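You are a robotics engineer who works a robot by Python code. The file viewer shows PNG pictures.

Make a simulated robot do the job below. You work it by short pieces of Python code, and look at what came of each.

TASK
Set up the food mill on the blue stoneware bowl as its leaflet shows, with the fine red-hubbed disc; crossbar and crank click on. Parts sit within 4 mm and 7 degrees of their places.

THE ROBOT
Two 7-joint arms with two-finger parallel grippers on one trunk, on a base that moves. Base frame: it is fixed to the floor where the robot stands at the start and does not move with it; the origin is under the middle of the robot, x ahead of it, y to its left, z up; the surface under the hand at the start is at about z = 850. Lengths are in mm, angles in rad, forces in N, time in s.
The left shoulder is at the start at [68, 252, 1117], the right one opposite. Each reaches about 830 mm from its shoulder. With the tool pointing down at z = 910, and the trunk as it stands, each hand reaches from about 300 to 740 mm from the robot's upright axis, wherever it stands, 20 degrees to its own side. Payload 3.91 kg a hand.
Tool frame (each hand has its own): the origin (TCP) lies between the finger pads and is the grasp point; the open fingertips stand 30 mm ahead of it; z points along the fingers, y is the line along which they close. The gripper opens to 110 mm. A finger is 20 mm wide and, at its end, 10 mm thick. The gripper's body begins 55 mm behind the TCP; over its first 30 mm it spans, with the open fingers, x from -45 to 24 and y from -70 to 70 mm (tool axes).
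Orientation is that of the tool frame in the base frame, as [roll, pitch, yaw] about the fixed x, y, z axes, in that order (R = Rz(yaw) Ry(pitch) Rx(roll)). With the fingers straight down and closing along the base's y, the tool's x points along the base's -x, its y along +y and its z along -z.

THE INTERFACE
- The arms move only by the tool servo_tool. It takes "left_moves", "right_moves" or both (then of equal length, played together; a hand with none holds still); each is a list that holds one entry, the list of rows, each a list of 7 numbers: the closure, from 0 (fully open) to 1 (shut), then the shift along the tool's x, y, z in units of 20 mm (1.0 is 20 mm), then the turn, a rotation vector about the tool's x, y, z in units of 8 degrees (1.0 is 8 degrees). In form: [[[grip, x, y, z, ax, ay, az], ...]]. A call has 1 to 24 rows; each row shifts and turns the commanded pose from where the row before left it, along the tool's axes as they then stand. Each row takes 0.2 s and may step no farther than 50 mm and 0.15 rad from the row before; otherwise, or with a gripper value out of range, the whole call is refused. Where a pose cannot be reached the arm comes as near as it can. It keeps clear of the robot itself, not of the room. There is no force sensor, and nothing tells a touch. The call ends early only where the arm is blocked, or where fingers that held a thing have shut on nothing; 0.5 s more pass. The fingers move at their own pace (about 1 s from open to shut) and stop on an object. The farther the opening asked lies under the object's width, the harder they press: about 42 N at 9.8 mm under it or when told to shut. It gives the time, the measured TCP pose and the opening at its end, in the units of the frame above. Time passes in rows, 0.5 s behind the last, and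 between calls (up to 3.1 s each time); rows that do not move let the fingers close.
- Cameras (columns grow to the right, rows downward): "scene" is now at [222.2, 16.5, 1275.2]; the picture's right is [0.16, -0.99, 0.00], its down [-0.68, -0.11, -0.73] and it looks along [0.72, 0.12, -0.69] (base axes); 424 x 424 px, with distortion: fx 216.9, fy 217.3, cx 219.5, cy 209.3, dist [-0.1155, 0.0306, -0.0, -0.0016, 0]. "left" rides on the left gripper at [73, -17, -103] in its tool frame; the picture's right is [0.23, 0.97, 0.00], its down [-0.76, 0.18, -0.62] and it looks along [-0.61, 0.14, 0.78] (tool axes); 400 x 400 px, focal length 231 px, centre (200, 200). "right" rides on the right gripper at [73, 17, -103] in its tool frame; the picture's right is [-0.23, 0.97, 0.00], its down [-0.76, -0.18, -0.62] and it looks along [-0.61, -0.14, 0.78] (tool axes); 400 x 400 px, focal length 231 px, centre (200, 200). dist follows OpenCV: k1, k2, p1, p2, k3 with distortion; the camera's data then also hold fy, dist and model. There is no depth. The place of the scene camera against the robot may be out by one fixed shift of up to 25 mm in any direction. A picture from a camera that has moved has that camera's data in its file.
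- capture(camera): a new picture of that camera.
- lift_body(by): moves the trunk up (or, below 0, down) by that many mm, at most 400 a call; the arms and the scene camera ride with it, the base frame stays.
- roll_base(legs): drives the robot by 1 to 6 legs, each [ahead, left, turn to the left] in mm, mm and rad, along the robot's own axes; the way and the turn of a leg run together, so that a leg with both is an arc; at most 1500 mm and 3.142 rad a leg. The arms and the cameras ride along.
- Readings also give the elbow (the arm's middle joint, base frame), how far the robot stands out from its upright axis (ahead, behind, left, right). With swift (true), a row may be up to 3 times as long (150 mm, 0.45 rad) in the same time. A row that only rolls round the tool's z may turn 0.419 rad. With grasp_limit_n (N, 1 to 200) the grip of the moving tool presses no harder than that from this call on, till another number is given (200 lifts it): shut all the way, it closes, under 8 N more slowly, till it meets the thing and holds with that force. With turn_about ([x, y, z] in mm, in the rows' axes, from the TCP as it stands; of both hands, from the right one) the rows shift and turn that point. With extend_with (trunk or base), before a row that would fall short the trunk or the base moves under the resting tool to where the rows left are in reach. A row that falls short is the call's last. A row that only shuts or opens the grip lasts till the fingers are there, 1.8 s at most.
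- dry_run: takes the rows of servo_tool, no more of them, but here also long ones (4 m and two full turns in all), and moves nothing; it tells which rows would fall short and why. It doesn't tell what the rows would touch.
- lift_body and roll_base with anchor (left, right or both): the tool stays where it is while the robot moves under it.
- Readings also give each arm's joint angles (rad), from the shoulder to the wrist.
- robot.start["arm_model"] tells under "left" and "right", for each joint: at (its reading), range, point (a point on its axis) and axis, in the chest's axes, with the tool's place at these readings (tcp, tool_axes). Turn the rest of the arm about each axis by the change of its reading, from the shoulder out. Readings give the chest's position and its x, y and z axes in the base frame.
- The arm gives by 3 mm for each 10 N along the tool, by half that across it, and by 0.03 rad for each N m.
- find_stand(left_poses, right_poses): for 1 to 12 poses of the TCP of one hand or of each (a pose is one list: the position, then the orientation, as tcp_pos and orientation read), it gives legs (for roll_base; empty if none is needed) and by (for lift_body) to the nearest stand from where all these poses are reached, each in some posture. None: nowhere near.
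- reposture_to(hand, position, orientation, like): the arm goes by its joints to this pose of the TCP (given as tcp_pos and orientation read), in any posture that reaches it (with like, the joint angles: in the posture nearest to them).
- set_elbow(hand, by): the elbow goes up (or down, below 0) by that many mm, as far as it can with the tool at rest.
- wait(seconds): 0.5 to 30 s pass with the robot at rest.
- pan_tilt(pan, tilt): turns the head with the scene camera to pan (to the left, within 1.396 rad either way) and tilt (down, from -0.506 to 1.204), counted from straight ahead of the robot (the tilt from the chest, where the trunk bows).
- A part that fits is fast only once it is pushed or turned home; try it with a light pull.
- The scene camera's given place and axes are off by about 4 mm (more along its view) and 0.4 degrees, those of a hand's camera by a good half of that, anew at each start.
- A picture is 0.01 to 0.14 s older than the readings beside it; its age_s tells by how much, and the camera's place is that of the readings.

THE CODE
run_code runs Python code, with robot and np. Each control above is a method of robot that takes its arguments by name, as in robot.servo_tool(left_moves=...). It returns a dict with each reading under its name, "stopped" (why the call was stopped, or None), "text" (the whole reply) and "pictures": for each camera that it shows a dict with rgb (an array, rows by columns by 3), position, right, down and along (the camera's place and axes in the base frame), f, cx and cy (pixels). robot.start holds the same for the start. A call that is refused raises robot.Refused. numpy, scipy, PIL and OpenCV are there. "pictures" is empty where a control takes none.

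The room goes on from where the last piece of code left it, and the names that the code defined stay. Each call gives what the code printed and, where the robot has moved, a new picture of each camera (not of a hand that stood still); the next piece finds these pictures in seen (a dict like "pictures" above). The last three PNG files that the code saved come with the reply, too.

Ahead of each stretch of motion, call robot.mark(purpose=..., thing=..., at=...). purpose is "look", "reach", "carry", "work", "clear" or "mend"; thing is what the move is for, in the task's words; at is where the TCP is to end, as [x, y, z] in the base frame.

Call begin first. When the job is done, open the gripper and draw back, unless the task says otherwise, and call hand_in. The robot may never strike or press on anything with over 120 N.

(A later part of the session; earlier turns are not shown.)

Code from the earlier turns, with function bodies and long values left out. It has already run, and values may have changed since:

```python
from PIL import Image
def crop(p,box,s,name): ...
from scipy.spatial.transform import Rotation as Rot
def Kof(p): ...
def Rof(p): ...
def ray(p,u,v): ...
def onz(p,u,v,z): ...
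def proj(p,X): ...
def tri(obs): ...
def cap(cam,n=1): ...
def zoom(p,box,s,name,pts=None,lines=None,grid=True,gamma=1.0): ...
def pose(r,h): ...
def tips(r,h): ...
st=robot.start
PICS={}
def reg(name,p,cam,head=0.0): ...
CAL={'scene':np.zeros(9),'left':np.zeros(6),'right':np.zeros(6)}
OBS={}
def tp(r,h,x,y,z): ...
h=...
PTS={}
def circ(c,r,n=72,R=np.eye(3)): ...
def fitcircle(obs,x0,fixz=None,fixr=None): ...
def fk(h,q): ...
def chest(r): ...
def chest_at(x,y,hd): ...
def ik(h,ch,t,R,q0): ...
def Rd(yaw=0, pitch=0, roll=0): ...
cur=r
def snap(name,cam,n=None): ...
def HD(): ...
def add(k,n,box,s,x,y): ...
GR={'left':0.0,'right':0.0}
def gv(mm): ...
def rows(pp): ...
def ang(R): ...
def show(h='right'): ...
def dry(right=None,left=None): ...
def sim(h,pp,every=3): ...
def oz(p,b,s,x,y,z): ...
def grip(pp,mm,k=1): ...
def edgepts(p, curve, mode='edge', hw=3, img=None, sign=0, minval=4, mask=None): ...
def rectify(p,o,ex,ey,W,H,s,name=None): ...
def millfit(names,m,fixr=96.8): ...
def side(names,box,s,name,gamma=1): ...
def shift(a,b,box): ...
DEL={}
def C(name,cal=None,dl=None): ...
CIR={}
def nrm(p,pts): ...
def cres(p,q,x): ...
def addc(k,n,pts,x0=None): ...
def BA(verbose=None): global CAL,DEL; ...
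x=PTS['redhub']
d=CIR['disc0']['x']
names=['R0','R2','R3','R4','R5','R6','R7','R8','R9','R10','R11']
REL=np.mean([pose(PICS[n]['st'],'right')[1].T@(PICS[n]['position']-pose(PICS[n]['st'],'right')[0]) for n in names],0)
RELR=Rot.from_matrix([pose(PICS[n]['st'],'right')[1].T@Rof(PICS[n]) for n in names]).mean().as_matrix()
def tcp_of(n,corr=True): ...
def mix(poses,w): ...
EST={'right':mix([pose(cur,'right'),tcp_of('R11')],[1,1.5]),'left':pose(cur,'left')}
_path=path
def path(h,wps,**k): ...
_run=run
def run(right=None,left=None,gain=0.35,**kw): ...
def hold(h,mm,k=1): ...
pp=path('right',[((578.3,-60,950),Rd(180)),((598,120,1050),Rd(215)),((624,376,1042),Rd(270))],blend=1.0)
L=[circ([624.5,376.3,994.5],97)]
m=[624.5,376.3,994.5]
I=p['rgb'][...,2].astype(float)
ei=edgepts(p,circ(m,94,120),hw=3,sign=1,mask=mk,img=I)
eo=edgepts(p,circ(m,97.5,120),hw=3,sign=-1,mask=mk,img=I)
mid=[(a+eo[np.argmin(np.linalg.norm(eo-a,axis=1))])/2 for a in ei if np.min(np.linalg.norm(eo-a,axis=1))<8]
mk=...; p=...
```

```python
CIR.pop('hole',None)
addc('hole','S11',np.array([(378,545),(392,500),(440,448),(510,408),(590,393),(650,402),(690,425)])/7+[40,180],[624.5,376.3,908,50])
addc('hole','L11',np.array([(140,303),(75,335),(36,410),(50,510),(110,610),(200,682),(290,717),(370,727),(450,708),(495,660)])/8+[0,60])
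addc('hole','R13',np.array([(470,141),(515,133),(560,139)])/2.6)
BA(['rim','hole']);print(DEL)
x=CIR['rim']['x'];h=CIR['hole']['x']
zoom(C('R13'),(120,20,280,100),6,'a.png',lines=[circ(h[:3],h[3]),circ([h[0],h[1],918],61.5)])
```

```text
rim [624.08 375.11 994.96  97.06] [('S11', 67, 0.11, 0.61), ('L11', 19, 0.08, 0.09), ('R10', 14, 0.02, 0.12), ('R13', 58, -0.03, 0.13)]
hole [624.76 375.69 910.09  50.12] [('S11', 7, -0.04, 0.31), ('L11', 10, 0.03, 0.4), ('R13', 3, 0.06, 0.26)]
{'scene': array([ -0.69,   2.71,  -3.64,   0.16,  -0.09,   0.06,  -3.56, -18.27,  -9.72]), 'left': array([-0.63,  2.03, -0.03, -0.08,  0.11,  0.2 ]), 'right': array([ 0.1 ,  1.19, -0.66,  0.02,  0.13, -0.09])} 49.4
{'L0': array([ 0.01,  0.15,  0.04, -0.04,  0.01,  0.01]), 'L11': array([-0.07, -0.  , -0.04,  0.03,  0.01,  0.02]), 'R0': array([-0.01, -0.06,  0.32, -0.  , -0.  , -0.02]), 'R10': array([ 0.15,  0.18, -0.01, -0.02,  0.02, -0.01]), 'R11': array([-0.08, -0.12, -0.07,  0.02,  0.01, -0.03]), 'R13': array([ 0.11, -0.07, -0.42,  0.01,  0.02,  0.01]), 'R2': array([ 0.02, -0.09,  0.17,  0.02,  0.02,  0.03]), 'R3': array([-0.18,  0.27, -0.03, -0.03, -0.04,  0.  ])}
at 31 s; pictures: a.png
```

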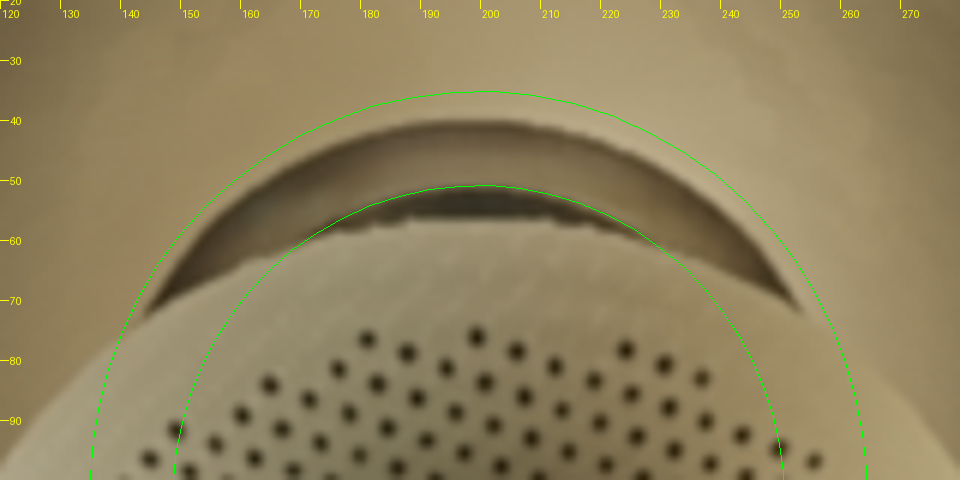

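```python
def discnow(n,z=None):
    p=C(n);t,R=tcp_of(n);z=z or t[2]-33.3
    e=edgepts(p,circ([t[0],t[1],z],59.6,72),hw=3,mask=lambda u,v:v>75 and v<195)
    print('tcp',t,'disc',fitcircle([(p,e)],[t[0],t[1],z,59.6],fixr=59.7),'hub',onz(p,199.9,172.8,z+14))
discnow('R12');discnow('R13');print(EST['right'][0],ang(EST['right'][1]))
EST['right']=mix([EST['right'],tcp_of('R13')],[1,1])
run(path('right',[((624.2,375.5,972),Rd(-90))],step=25))
snap('R14','right');snap('S14','scene');snap('L14','left');discnow('R14')
zoom(C('R14'),(70,20,330,250),4,'a.png',gamma=0.7,lines=[circ([624.2,375.4,913],61.5)])
zoom(C('S14'),(40,160,180,305),7,'b.png',gamma=0.7)
```

```text
tcp [577.93 -63.19 900.72] disc (array([577.49, -63.45, 868.77,  59.7 ]), np.float64(0.12494436550985695)) hub [576.84 -63.39 881.42]
tcp [ 624.69  374.61 1041.2 ] disc (array([ 624.67,  373.81, 1009.12,   59.7 ]), np.float64(0.13036214180518907)) hub [ 624.79  373.42 1021.9 ]
[ 624.24  375.58 1041.54] [-90.01   0.07  -0.08]
right [624.  376.4 971.1] ypr [-90.16  -0.06   0.26] gap 20.2 q [2.292, 0.276, -1.784, 1.353, -1.332, 1.471, -0.129] elb [557.1, 75.2, 1182.7] chest [120.1, 234.8, 1126.2] stopped None
   err [-0.2  0.9 -0.9] [ 0.06 -0.26 -0.16] rows 4
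   cam err [ 0.04 -0.67  0.44] [ 0.02 -0.29 -0.04]
tcp [624.24 374.83 972.44] disc (array([624.64, 374.09, 940.33,  59.7 ]), np.float64(0.155412572028626)) hub [624.51 373.7  953.14]
at 32 s; pictures: scene, right, a.png, b.png
```

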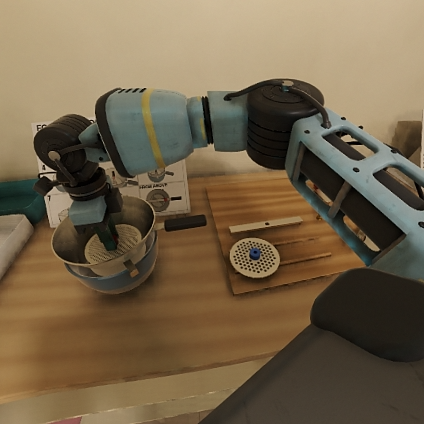

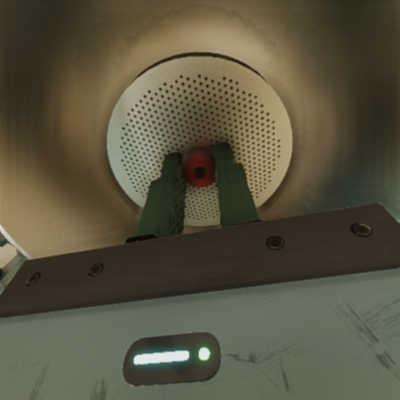

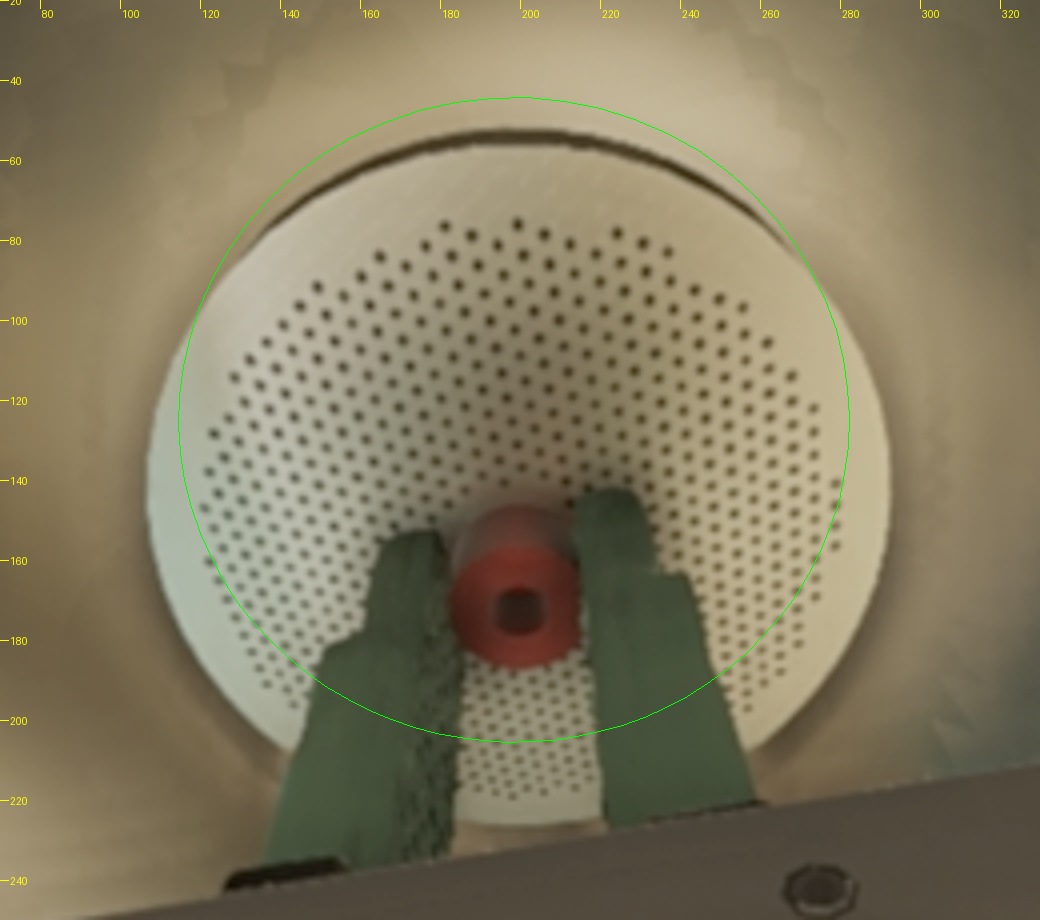

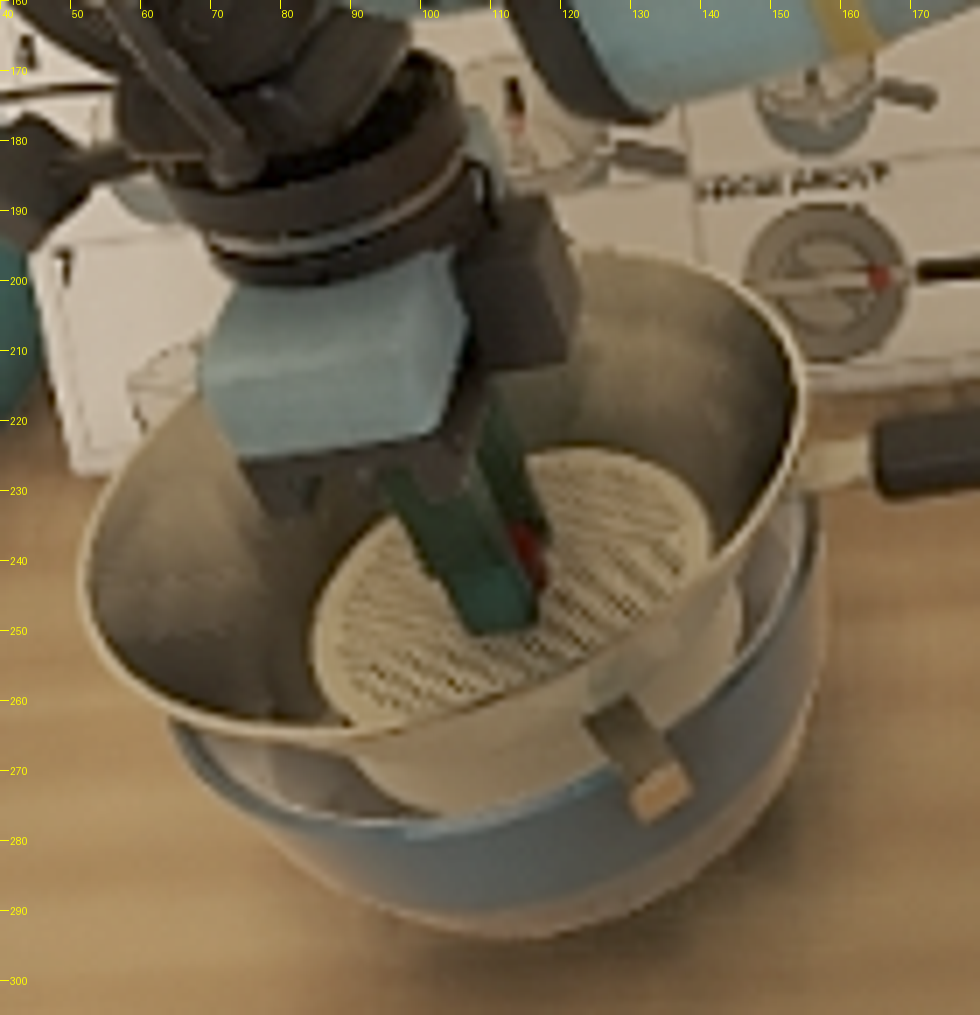

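```python
a13=np.array([(160,288),(230,208),(330,148),(470,121),(600,140),(700,195),(780,280)])/6+[120,20]
a14=np.array([(265,228),(330,178),(420,142),(520,128),(620,141),(710,181),(770,228)])/4+[70,20]
print(fitcircle([(C('R13'),a13),(C('R14'),a14)],[624,375,930,61]),fitcircle([(C('R13'),a13),(C('R14'),a14)],[624,375,930,61],fixr=61.5))
run(path('right',[((624.0,376.2,966),Rd(-90)),((624.0,376.2,947.5),Rd(-90))],step=8))
snap('R15','right');snap('S15','scene');snap('L15','left');discnow('R15')
zoom(C('R15'),(70,20,330,250),4,'a.png',gamma=0.7)
zoom(C('S15'),(40,160,180,305),7,'b.png',gamma=0.7)
side(['L14','L15'],(0,60,100,180),5,'c.png')
```

```text
(array([625.51, 379.53, 937.85,  55.94]), np.float64(0.28761433625353167)) (array([624.  , 372.78, 923.31,  61.5 ]), np.float64(0.40324860252313577))
right [624.4 377.1 948.2] ypr [-90.16  -0.06   0.21] gap 20.2 q [2.255, 0.272, -1.798, 1.354, -1.358, 1.438, -0.126] elb [556.7, 78.5, 1173.1] chest [120.1, 234.8, 1126.2] stopped None
   err [0.4 0.9 0.7] [ 0.06 -0.21 -0.16] rows 5
   cam err [1.17 1.29 0.5 ] [ 0.16 -0.19 -0.12]
tcp [625.17 377.49 948.  ] disc (array([625.4 , 376.49, 915.38,  59.7 ]), np.float64(0.2737475060592917)) hub [625.41 376.4  928.7 ]
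at 34 s; pictures: scene, right, a.png, b.png, c.png
```

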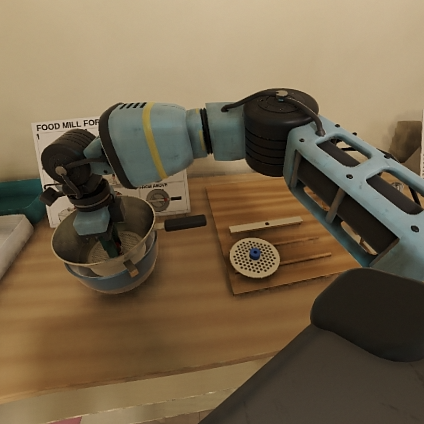

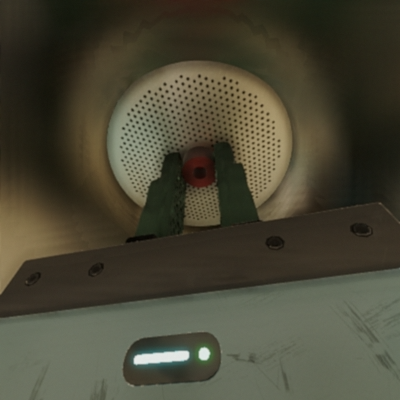

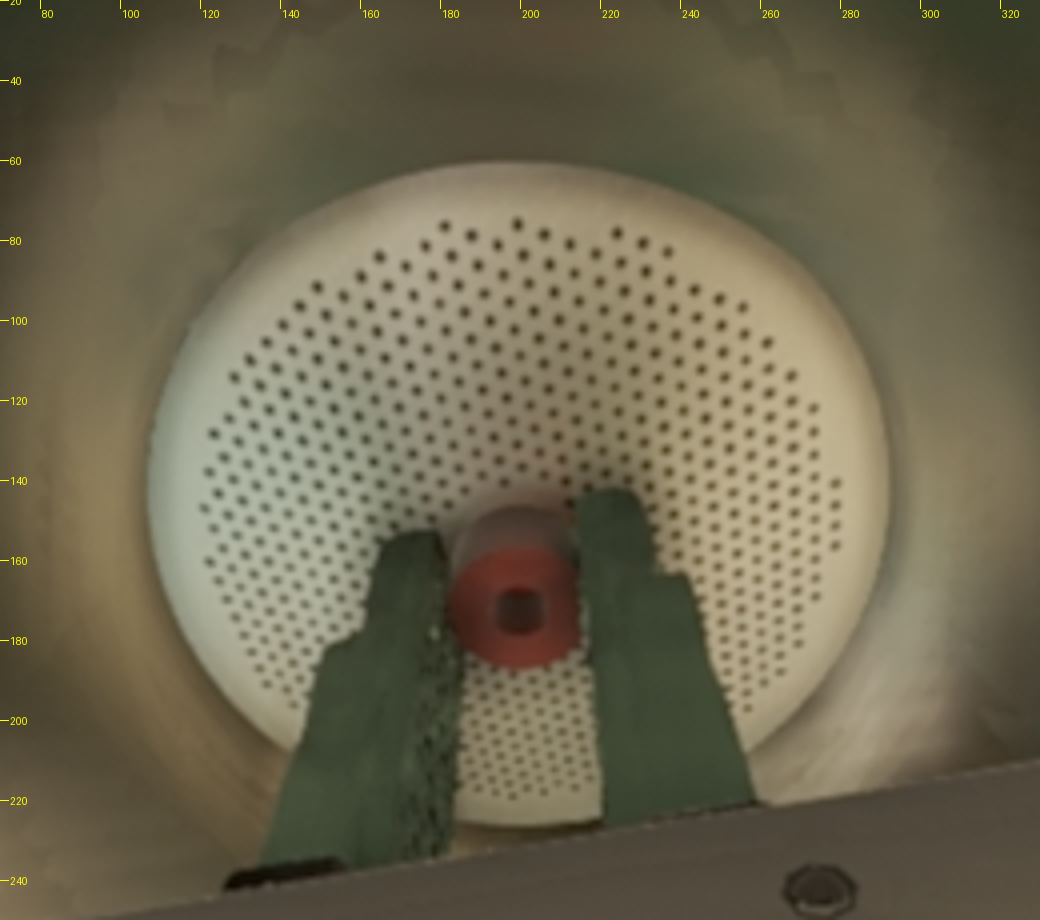

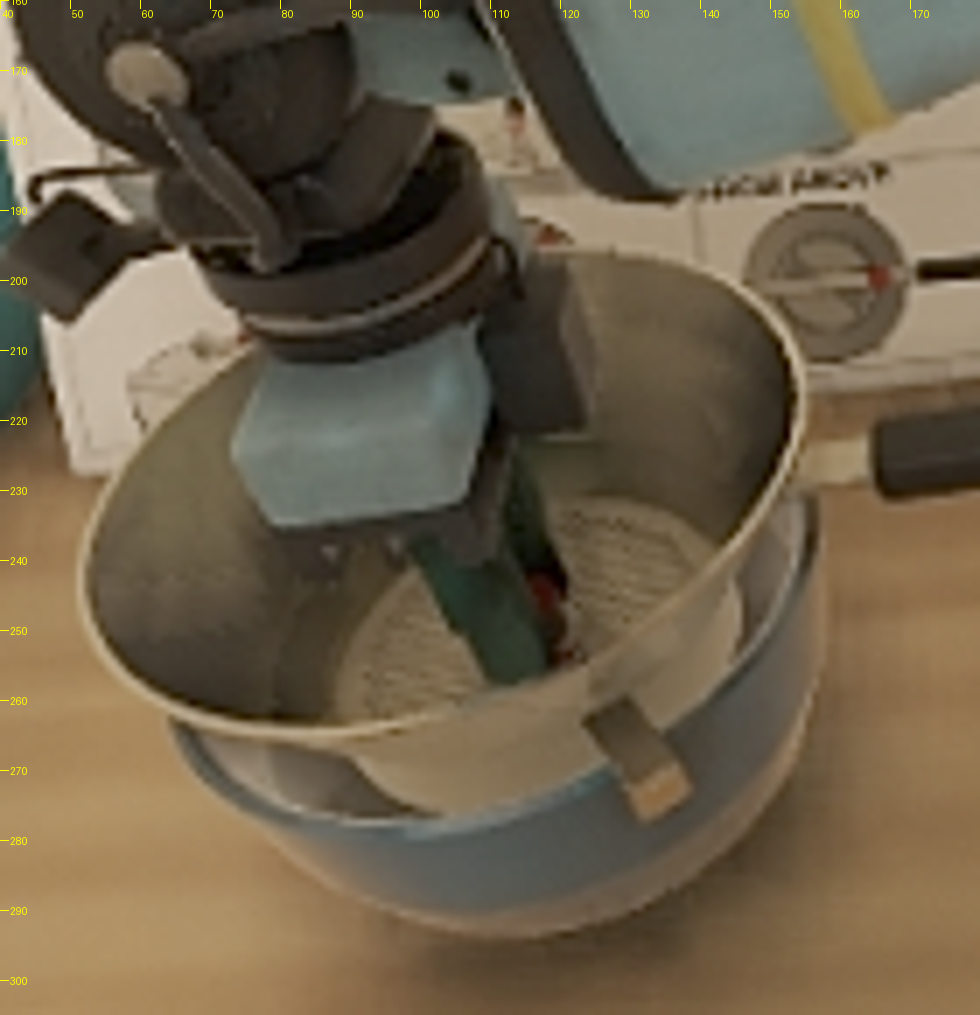

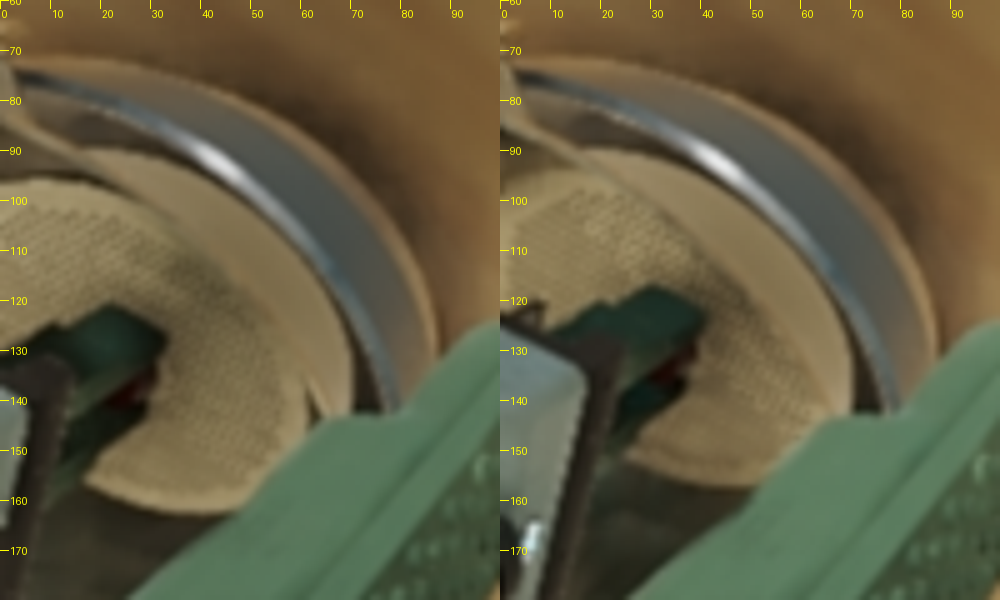

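```python
robot.mark(purpose='clear',thing='fine red-hubbed disc',at=[624,370,1045])
run(hold('right',40))
snap('R16','right')
run(path('right',[((624.3,376.5,990),Rd(-90)),((624,366,1045),Rd(-90))],step=35))
snap('R17','right');snap('S17','scene');snap('L17','left')
side(['R15','R16','R17'],(160,90,240,200),4.3,'a.png',gamma=0.7)
ims=[np.array(rectify(C(n),[577,-231,z],np.array([0,-1,0]),np.array([-1,0,0]),140,140,2.5)) for z in (862,875) for n in ('R0','S0','R11')]
Image.fromarray(np.vstack([np.hstack(ims[:3]),np.hstack(ims[3:])])).save('b.png')
zoom(C('S17'),(40,160,180,305),7,'c.png',gamma=0.7)
```

```text
right [624.7 377.  948.1] ypr [-90.16  -0.11   0.09] gap 40.4 q [2.253, 0.272, -1.796, 1.351, -1.358, 1.438, -0.127] elb [556.7, 78.5, 1173.1] chest [120.1, 234.8, 1126.2] stopped None
   err [0.4 0.4 0.4] [ 0.07 -0.02 -0.11] rows 1
   cam err [1.19 0.82 0.21] [ 0.13 -0.02 -0.08]
right [ 623.6  367.2 1045.7] ypr [-89.53   0.17  -0.09] gap 40.5 q [2.409, 0.286, -1.735, 1.321, -1.241, 1.593, -0.169] elb [545.5, 66.7, 1220.4] chest [119.6, 234.5, 1125.7] stopped None
   err [-0.4  1.2  0.7] [-0.17  0.09  0.47] rows 4
   cam err [ 0.04 -0.58 -0.14] [-0.18 -0.09  0.46]
at 36 s; pictures: scene, right, a.png, b.png, c.png
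```

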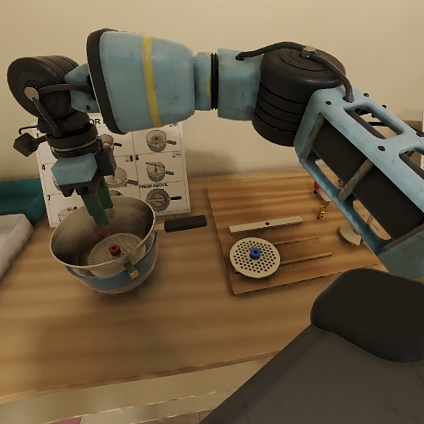

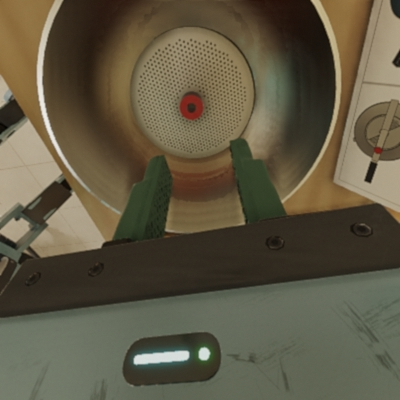

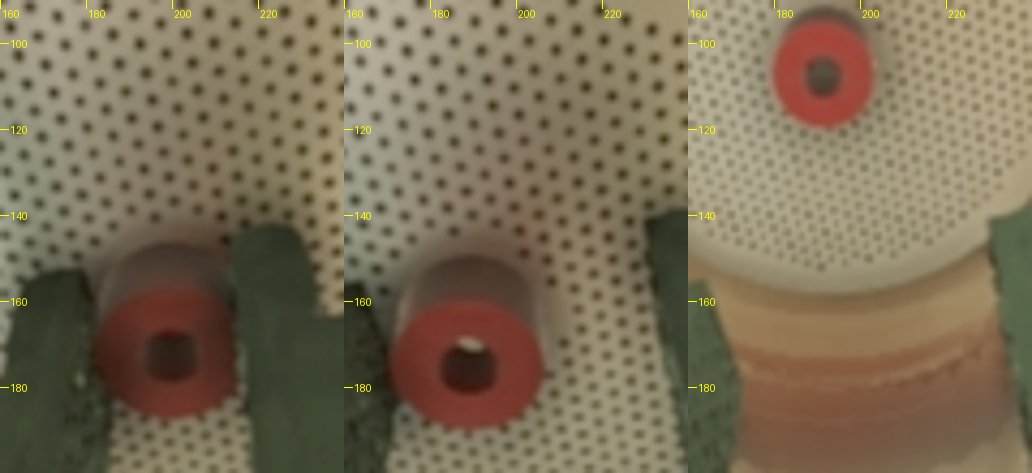

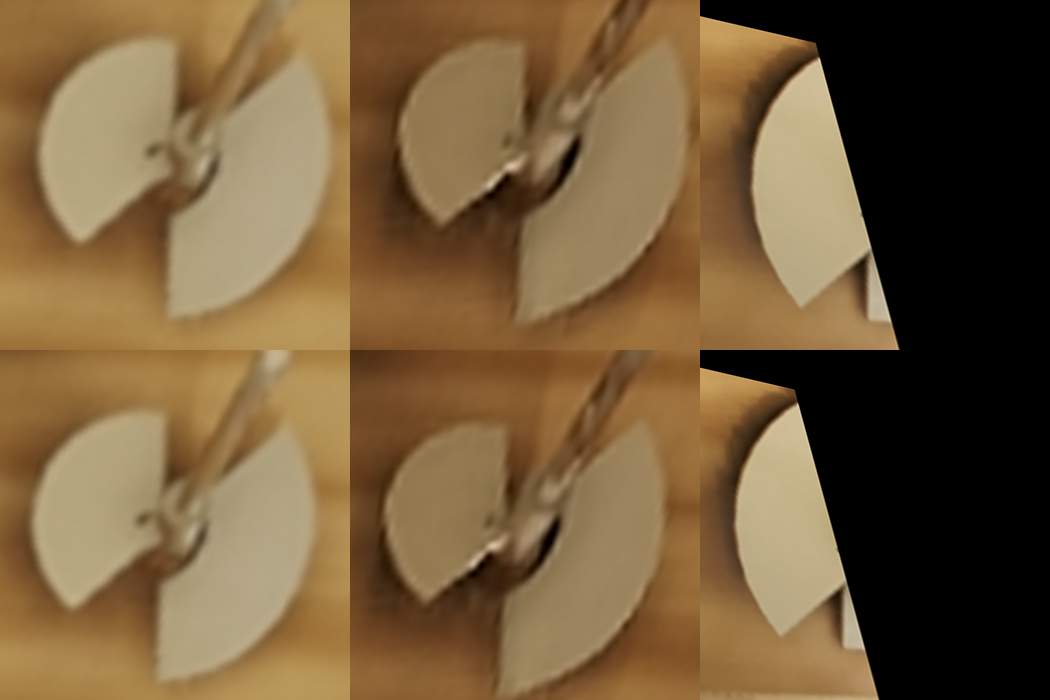

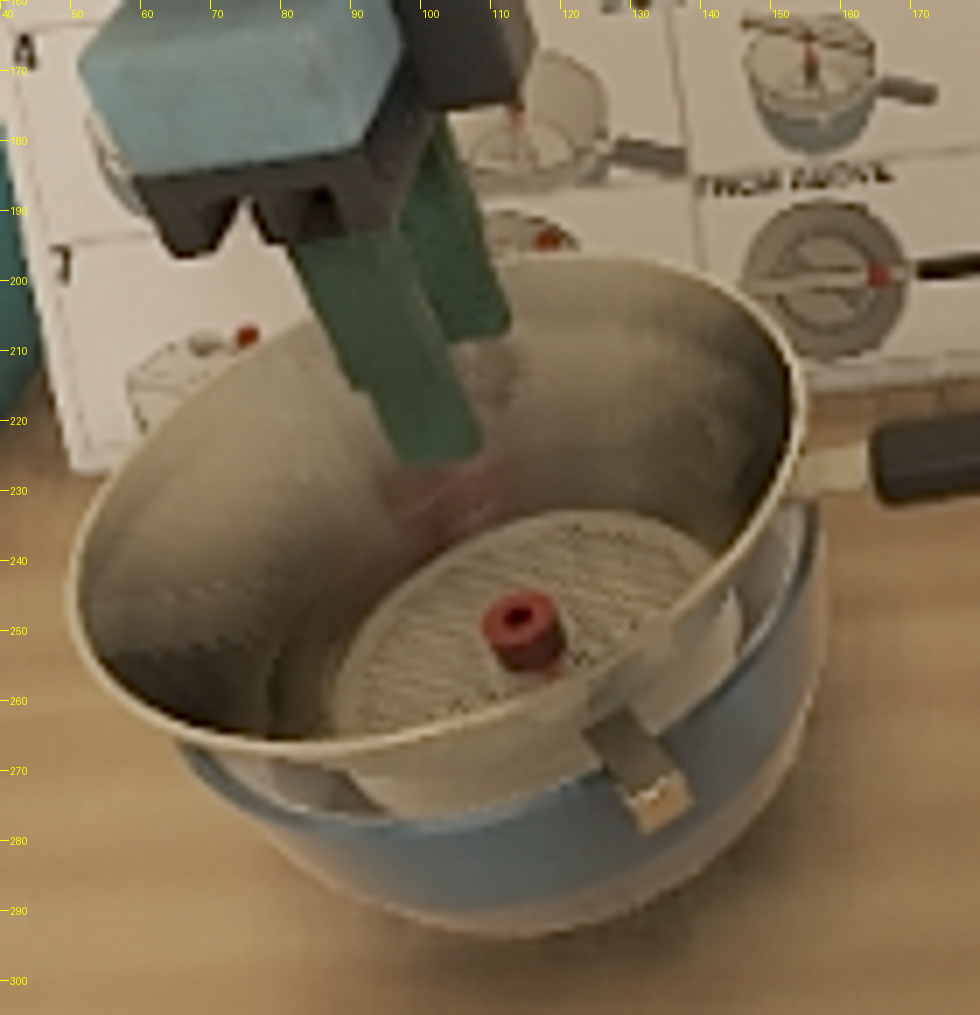

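```python
m=[618,375.5,994.5]
def rimR(n,m,mk=lambda u,v:v<205 and v>5):
    p=C(n);I=p['rgb'][...,2].astype(float)
    ei=edgepts(p,circ(m,95,120),hw=3,sign=1,mask=mk,img=I);eo=edgepts(p,circ(m,98.3,120),hw=3,sign=-1,mask=mk,img=I)
    return np.array([(a+eo[np.argmin(np.linalg.norm(eo-a,axis=1))])/2 for a in ei if np.min(np.linalg.norm(eo-a,axis=1))<8])
e=rimR('R17',m);print(len(e),fitcircle([(C('R17'),e)],m+[97],fixr=97.06))
millfit([('S17',lambda u,v:v>218),('L17',lambda u,v:v<140)],np.array(m))
millfit([('S15',lambda u,v:v>218),('L15',lambda u,v:v<140)],np.array([624,375.5,994.5]))
millfit([('S11',lambda u,v:v>218),('L11',lambda u,v:v<140)],np.array([624,375.5,994.5]))
print('bowl shift px',shift('S11','S17',(85,280,130,300)),shift('L11','L17',(55,70,95,120)),'ref',shift('S11','S17',(228,235,285,300)),shift('L11','L17',(150,0,400,160)))
print(tri([(C('R16'),160+(468-344)/4.3,90+366/4.3),(C('R17'),160+(823-688)/4.3,90+76/4.3),(C('S17'),40+519/7,160+616/7)]))
side(['L11','L17'],(0,60,100,180),5,'a.png')
side(['S11','S17'],(45,190,170,300),4.3,'b.png',gamma=0.7)
zoom(C('R17'),(0,0,400,280),2.6,'c.png',lines=[circ(m,97)])
```

```text
23 (array([620.2 , 375.07, 993.81,  97.06]), np.float64(0.06280498995509201))
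[65, 8] (array([618.78, 375.29, 995.25,  96.82]), np.float64(0.43391265388841366)) (array([618.74, 375.28, 995.27,  96.8 ]), np.float64(0.43356963647792224))
[64, 9] (array([625.74, 376.18, 993.21,  97.57]), np.float64(0.6070361733353372)) (array([623.55, 375.32, 994.9 ,  96.8 ]), np.float64(0.6356790218391866))
[65, 20] (array([624.32, 375.32, 994.91,  97.15]), np.float64(0.30206064652854314)) (array([623.63, 375.19, 995.24,  96.8 ]), np.float64(0.31294757367827936))
bowl shift px [-0.03  0.17] [0.14 0.04] ref [ 0.07 -0.03] [-0.02 -0.09]
(array([619.03, 376.16, 929.74]), [array([0.68, 0.98]), array([-0.11, -0.48]), array([-0.09,  0.17])])
at 36 s; pictures: a.png, b.png, c.png
```

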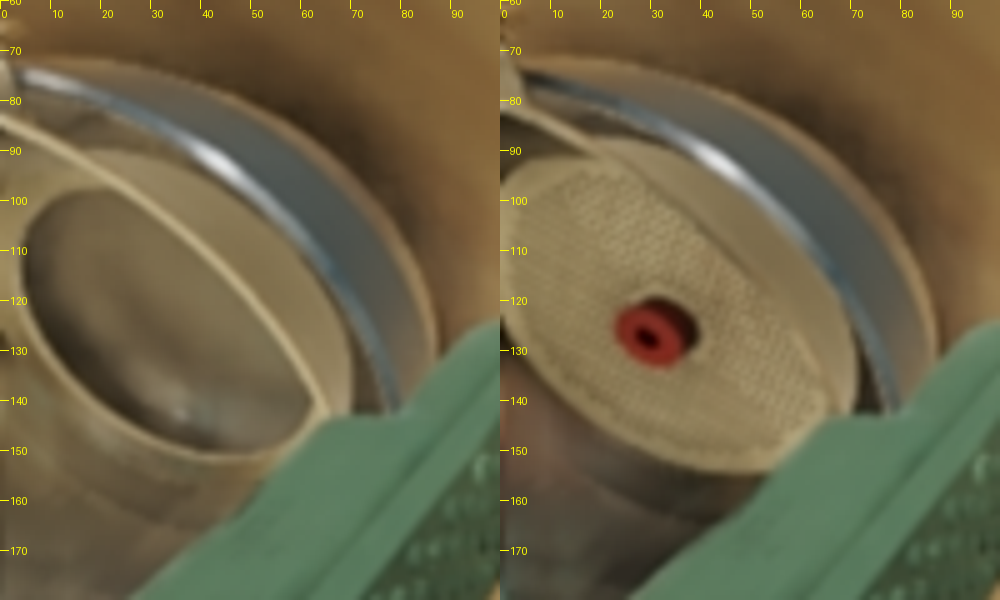

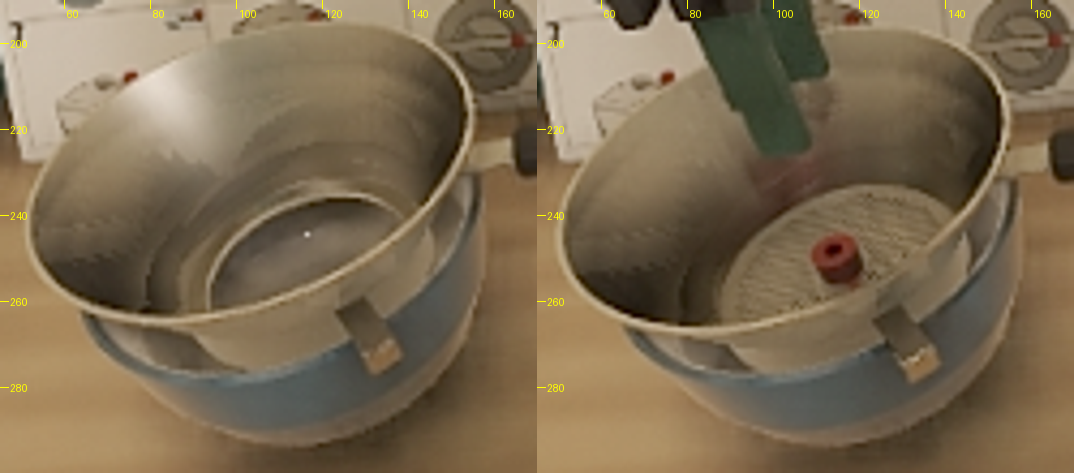

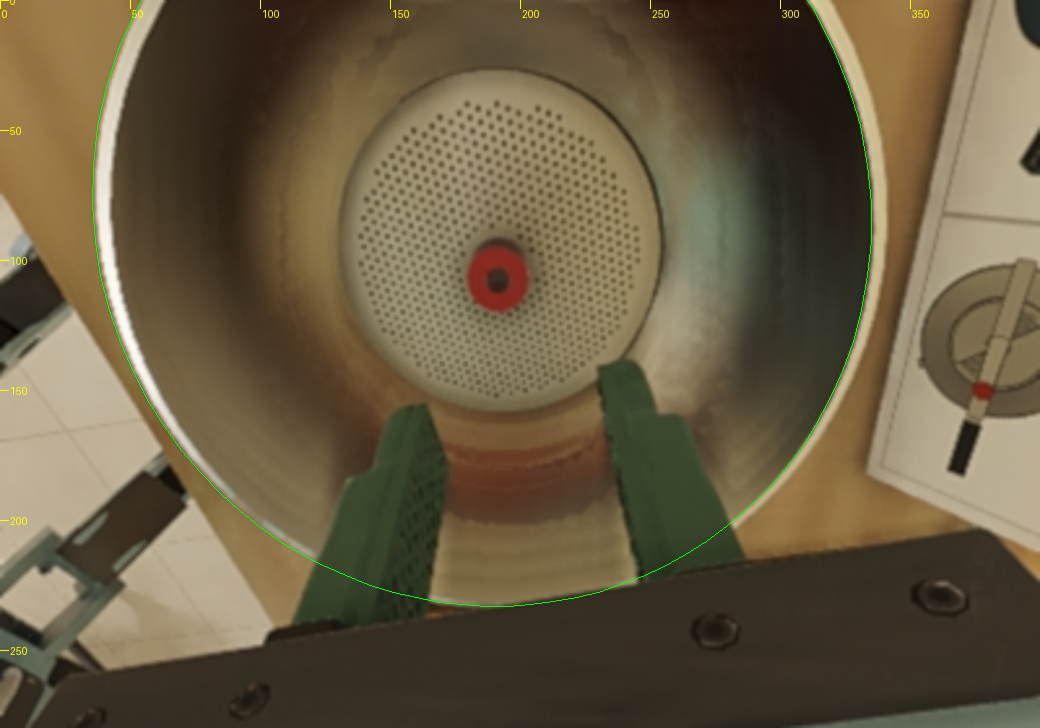

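```python
for n,mk in [('S0',None),('S3',None),('R2',lambda u,v:u<283 or v>185),('L2',lambda u,v:v<138),('L0',lambda u,v:u<270),('R7',lambda u,v:u>255 and v<210)]:
    p=C(n);e=edgepts(p,circ([624.4,376.8,947.5],89.8,90),hw=2.5,sign=-1,img=p['rgb'][...,0].astype(float),mask=mk);addc('bowl',n,e,[624.4,376.8,947.5,89.8])
m=[620,375.2,994.3]
addc('rim2','R17',rimR('R17',m),m+[97])
p=C('S17');addc('rim2','S17',edgepts(p,circ(m,97,120),'ridge',hw=2.5,sign=1,mask=lambda u,v:v>225))
p=C('S11');addc('rim','S11',edgepts(p,circ([624,375.2,994.9],97,120),'ridge',hw=2,sign=1,mask=lambda u,v:v>225))
def hubfit(n,c,r=11,hw=3,mask=None):
    p=C(n);a=p['rgb'].astype(float);red=(a[...,0]-a[...,1]);return edgepts(p,circ(c,r,36),hw=hw,sign=-1,img=red,mask=mask)
OBS['hub2']=[('R16',160+(468-344)/4.3,90+364/4.3),('R17',160+(823-688)/4.3,90+76/4.3),('S17',40+519/7,160+616/7),('L17',147/5,60+338/5)]
BA(['rim','rim2','bowl','hub2','hole','redhub','disc0'])
for n in('R15','R16','R17'):print(tcp_of(n)[0])
print(EST['right'][0])
```

```text
redhub [578.32 -63.89 882.96] [('S0', [0.2, 0.2]), ('R0', [0.0, 0.3]), ('L0', [0.2, 0.3]), ('S2', [0.1, 0.3]), ('S1', [0.1, 0.0]), ('R3', [0.0, 0.1]), ('R11', [-0.1, 0.1])]
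hub2 [618.88 376.38 929.29] [('R16', [0.1, 0.1]), ('R17', [0.0, -0.1]), ('S17', [-0.1, 0.3]), ('L17', [0.1, 0.1])]
disc0 [578.32 -63.89 869.04  59.65] [('R11', 52, 0.01, 0.14), ('R3', 43, 0.1, 0.3), ('R0', 73, 0.18, 0.17), ('S3', 73, -0.12, 0.22), ('S1', 73, -0.16, 0.11), ('L0', 67, 0.04, 0.34)]
rim [624.09 375.16 994.71  97.  ] [('L11', 19, 0.08, 0.13), ('R10', 14, 0.02, 0.11), ('R13', 58, -0.0, 0.13), ('S11', 58, -0.06, 0.21)]
hole [624.62 375.76 909.88  50.13] [('S11', 7, -0.03, 0.31), ('L11', 10, 0.01, 0.38), ('R13', 3, 0.06, 0.23)]
bowl [624.73 377.14 947.04  90.16] [('S0', 91, -0.05, 0.3), ('S3', 91, -0.03, 0.43), ('R2', 69, -0.12, 0.3), ('L2', 15, 0.06, 0.6), ('L0', 54, 0.4, 0.64), ('R7', 12, 0.01, 0.11)]
rim2 [620.1  375.88 993.92  97.05] [('R17', 58, -0.02, 0.1), ('S17', 58, 0.08, 0.29)]
{'scene': array([ -0.9 ,   2.71,  -3.5 ,   0.08,  -0.09,   0.07,  -3.39, -18.45,  -9.34]), 'left': array([-0.06,  3.5 ,  0.89,  0.1 ,  0.04,  0.28]), 'right': array([ 0.07,  1.26, -0.64,  0.07,  0.14, -0.11])} 76.2
[625.17 377.49 948.  ]
[625.6  376.99 948.15]
[ 623.92  365.97 1044.95]
[ 623.95  366.05 1045.07]
at 36 s; pictures: none, as the robot has not moved
```

```python
robot.mark(purpose='mend',thing='food mill body',at=[625.8,377.3,951.5])
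run(grip(path('right',[((619,376.4,990),Rd(-90)),((619,376.4,951.5),Rd(-90),32)],step=30),0))
snap('R18','right')
z=EST['right'][0][2]
run(path('right',[((625.8,377.4,z+0.4),Rd(-90))],n=3))
snap('R19','right');snap('S19','scene');snap('L19','left')
def rimS(n,m,z=994.5,mk=lambda u,v:v>225):
    p=C(n);e=edgepts(p,circ([m[0],m[1],z],97,120),'ridge',hw=2,sign=1,mask=mk,minval=6);return fitcircle([(p,e)],[m[0],m[1],z,97],fixz=z,fixr=97)
print('before',rimS('S11',[624,375]),'shifted',rimS('S17',[620,375]),'now',rimS('S19',[624,376]))
discnow('R18',915.3);discnow('R19',915.3)
side(['L11','L19'],(0,60,100,180),5,'a.png')
side(['S11','S19'],(45,190,215,300),3.2,'b.png',gamma=0.7)
zoom(C('R19'),(70,20,330,250),4,'c.png',gamma=0.7)
```

```text
right [620.2 377.3 950.6] ypr [-89.87  -0.     0.21] gap 20.4 q [2.265, 0.274, -1.794, 1.374, -1.353, 1.445, -0.11] elb [555.0, 76.1, 1173.5] chest [119.5, 234.4, 1125.7] stopped None
   err [ 1.2  0.9 -0.9] [ 0.   -0.21  0.13] rows 6
   cam err [-1.9  -0.46 -0.1 ] [-0.06 -0.13  0.07]
right [625.1 378.8 951.3] ypr [-89.93  -0.    -0.15] gap 20.3 q [2.26, 0.267, -1.792, 1.337, -1.349, 1.454, -0.138] elb [557.2, 80.1, 1169.3] chest [119.5, 234.5, 1125.7] stopped None
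   err [-0.7   1.4  -0.45] [-0.    0.15  0.07] rows 3
   cam err [ 1.01 -0.5  -0.4 ] [-0.16 -0.01  0.01]
before (array([624.51, 375.58, 994.5 ,  97.  ]), np.float64(0.13875148295696582)) shifted (array([619.6 , 375.74, 994.5 ,  97.  ]), np.float64(0.23000918957047659)) now (array([624.61, 376.74, 994.5 ,  97.  ]), np.float64(0.30356582835607354))
tcp [617.1  375.94 951.4 ] disc (array([617.47, 374.49, 915.85,  59.7 ]), np.float64(0.18736521306150056)) hub [616.95 373.15 929.3 ]
tcp [626.81 376.9  951.35] disc (array([626.6 , 375.41, 915.18,  59.7 ]), np.float64(0.9758211479603233)) hub [626.61 374.1  929.3 ]
at 38 s; pictures: scene, right, a.png, b.png, c.png
```

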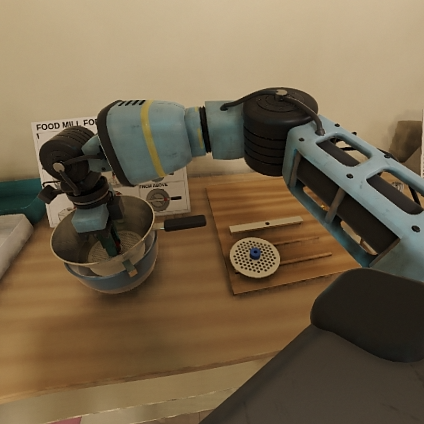

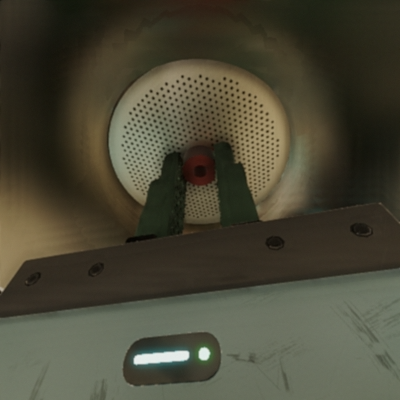

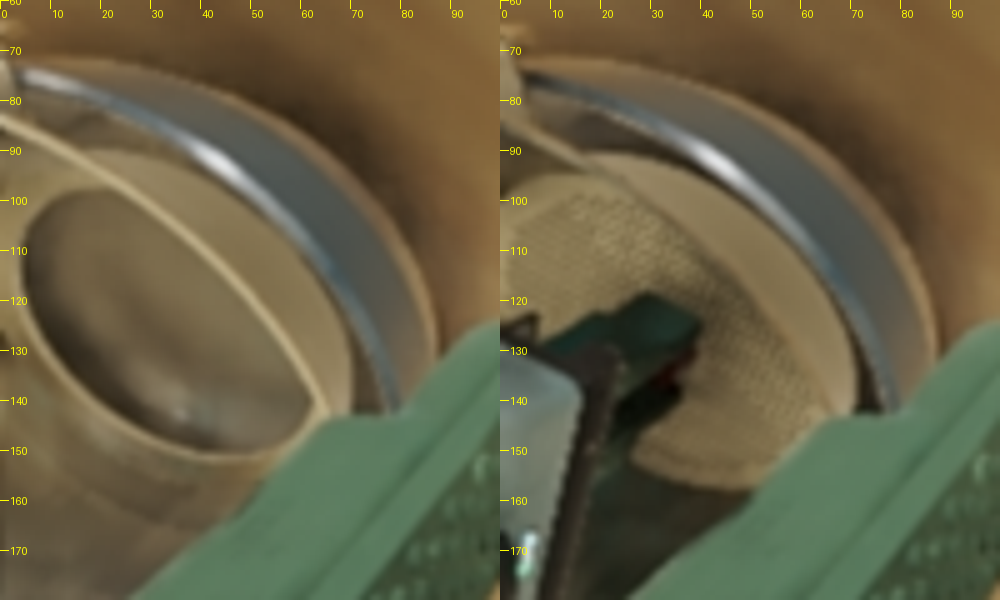

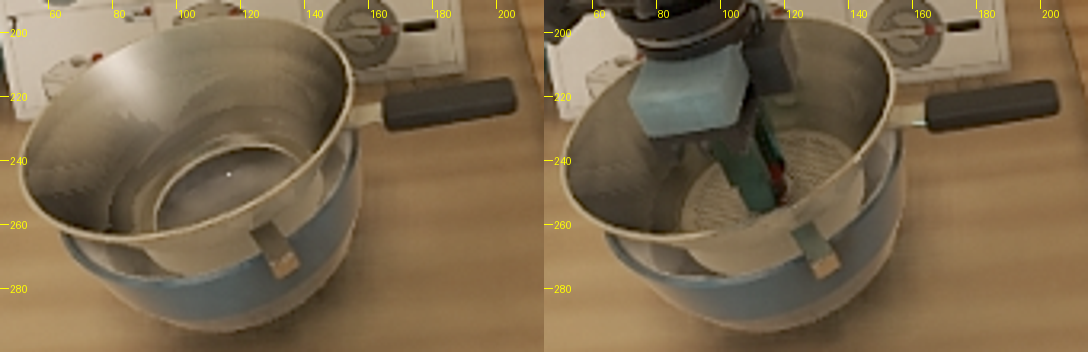

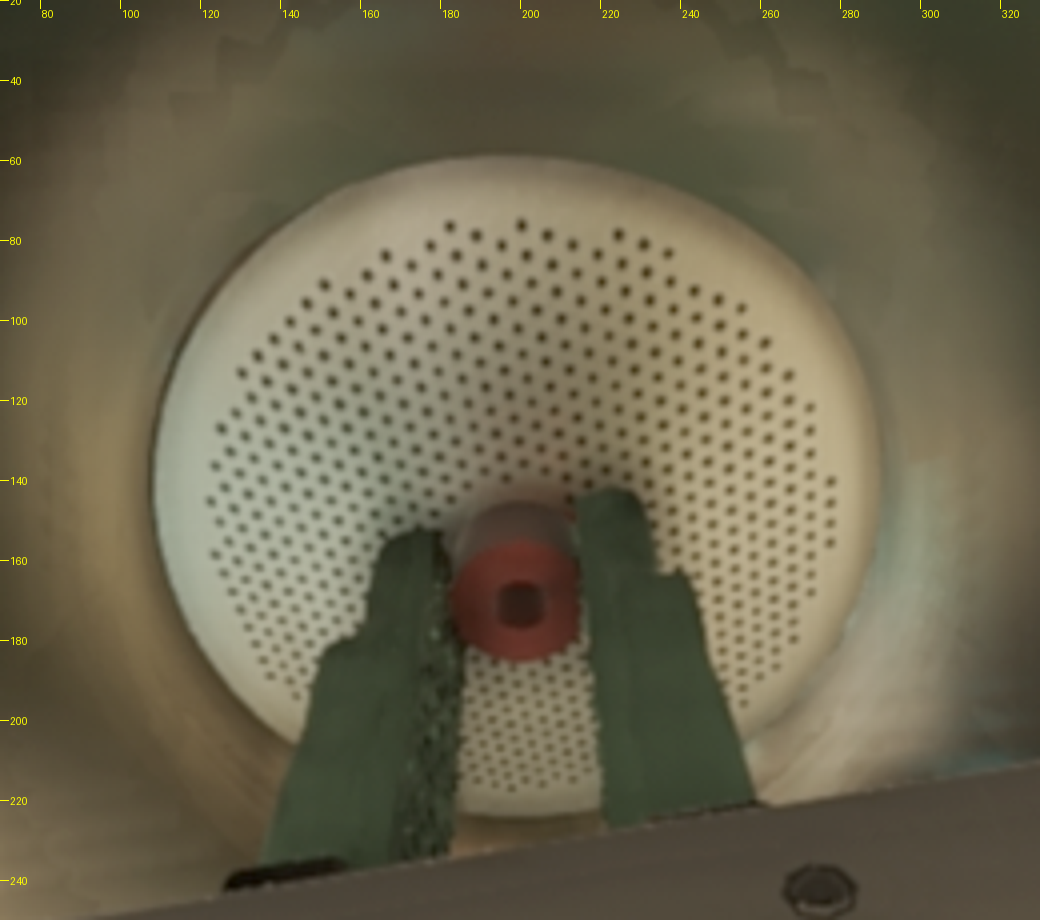

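```python
_run2=run
def run(right=None,left=None,gain=0.2,**kw): _run2(right,left,gain,**kw)
_snap=snap
def snap(name,cam,n=None):
    _snap(name,cam,n)
    if cam=='right':
        t,R=EST['right'];p=PICS[name];p['raw']=(p['position'],Rof(p));p['position']=t+R@REL;p['right'],p['down'],p['along']=(R@RELR).T;p['est']=(t,R)
    return C(name)
robot.mark(purpose='clear',thing='fine red-hubbed disc',at=[624,366,1045])
t,R=EST['right']
run(grip(path('right',[(t+[-0.8,0,0],None)],n=1),36)+path('right',[(t+[-0.8,0,40],None,36),((624,366,1045),Rd(-90),36)],step=35,start=(t+[-0.8,0,0],R))[1:][:0])
snap('R20','right')
run(path('right',[(EST['right'][0]+[0,0,40],None),((624,366,1045),Rd(-90))],step=35))
snap('R21','right');snap('S21','scene');snap('L21','left')
print(rimS('S21',[624,376]),fitcircle([(C('R21'),rimR('R21',[624.6,376.7,994.3]))],[624,376,994,97],fixr=97.03))
side(['R19','R20','R21'],(160,90,240,200),4.3,'a.png',gamma=0.7)
```

```text
right [625.4 378.1 952.8] ypr [-89.93  -0.    -0.09] gap 36.5 q [2.262, 0.267, -1.791, 1.34, -1.347, 1.454, -0.134] elb [555.3, 82.2, 1173.5] chest [119.5, 234.4, 1125.7] stopped None
   err [0.29 0.61 1.19] [0.03 0.07 0.06] rows 2
   cam err [ 0.51 -1.07  0.11] [-0.15  0.06  0.05]
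right [ 623.5  365.5 1046.1] ypr [-89.82  -0.06  -0.09] gap 36.5 q [2.398, 0.29, -1.728, 1.323, -1.248, 1.593, -0.162] elb [545.2, 67.2, 1217.7] chest [119.6, 234.6, 1125.9] stopped None
   err [-0.5 -0.5  1.1] [0.06 0.09 0.18] rows 4
   cam err [-0.14 -1.87  0.29] [-0.02  0.05  0.04]
(array([624.95, 376.85, 994.5 ,  97.  ]), np.float64(0.2366598969693325)) (array([625.3 , 377.6 , 994.27,  97.03]), np.float64(0.05935907414633847))
at 40 s; pictures: scene, right, a.png
```

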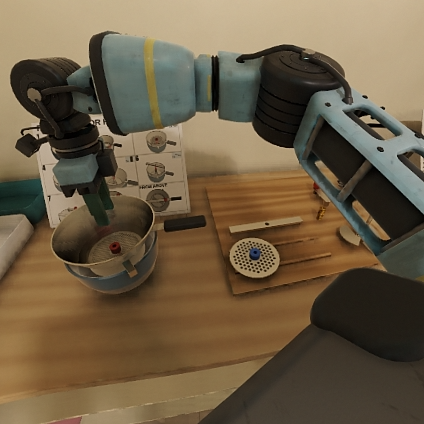

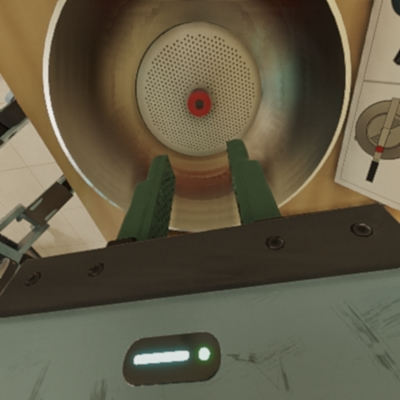

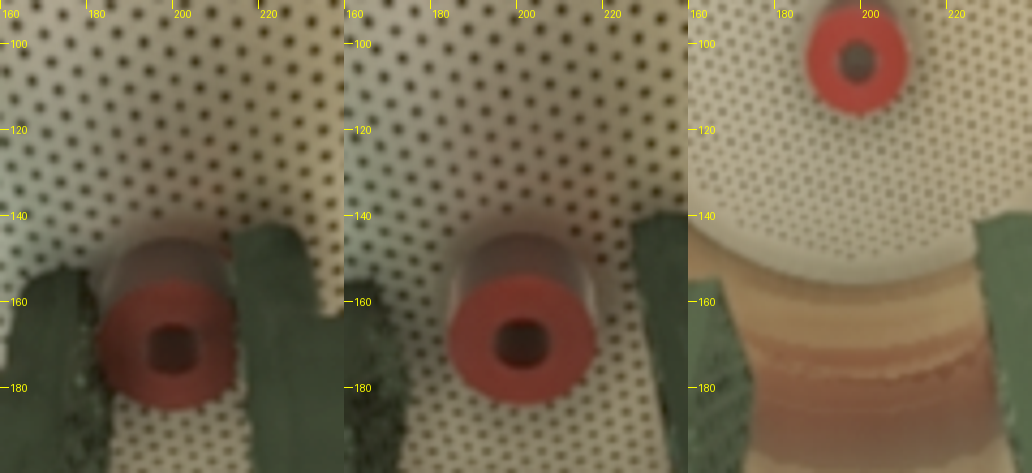

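```python
robot.mark(purpose='reach',thing='blade rotor',at=[577,-231,948])
pp=path('right',[((588,-100,1045),Rd(-165)),((577,-231,1008),Rd(-180),36)],blend=1.5,step=45)
dry(pp);run(pp)
snap('R22','right');snap('S22','scene')
zoom(C('R22'),(100,20,300,220),5,'a.png',pts=[PTS['shafttop'],[577,-231,855]])
zoom(C('S3'),(330,195,390,260),14,'b.png',gamma=0.8)
zoom(C('S1'),(260,70,320,140),14,'c.png',gamma=0.8)
```

```text
every row is in reach
right [ 577.1 -230.5 1008.1] ypr [-179.94    0.29   -0.15] gap 36.5 q [2.265, 1.871, -1.463, 1.876, -1.534, 1.874, 0.403] elb [298.7, -316.9, 1106.1] chest [120.9, 235.2, 1125.8] stopped None
   err [0.1 0.5 0.1] [0.15 0.29 0.06] rows 16
   cam err [-0.49 -0.53  0.16] [0.01 0.31 0.04]
at 44 s; pictures: scene, right, a.png, b.png, c.png
```

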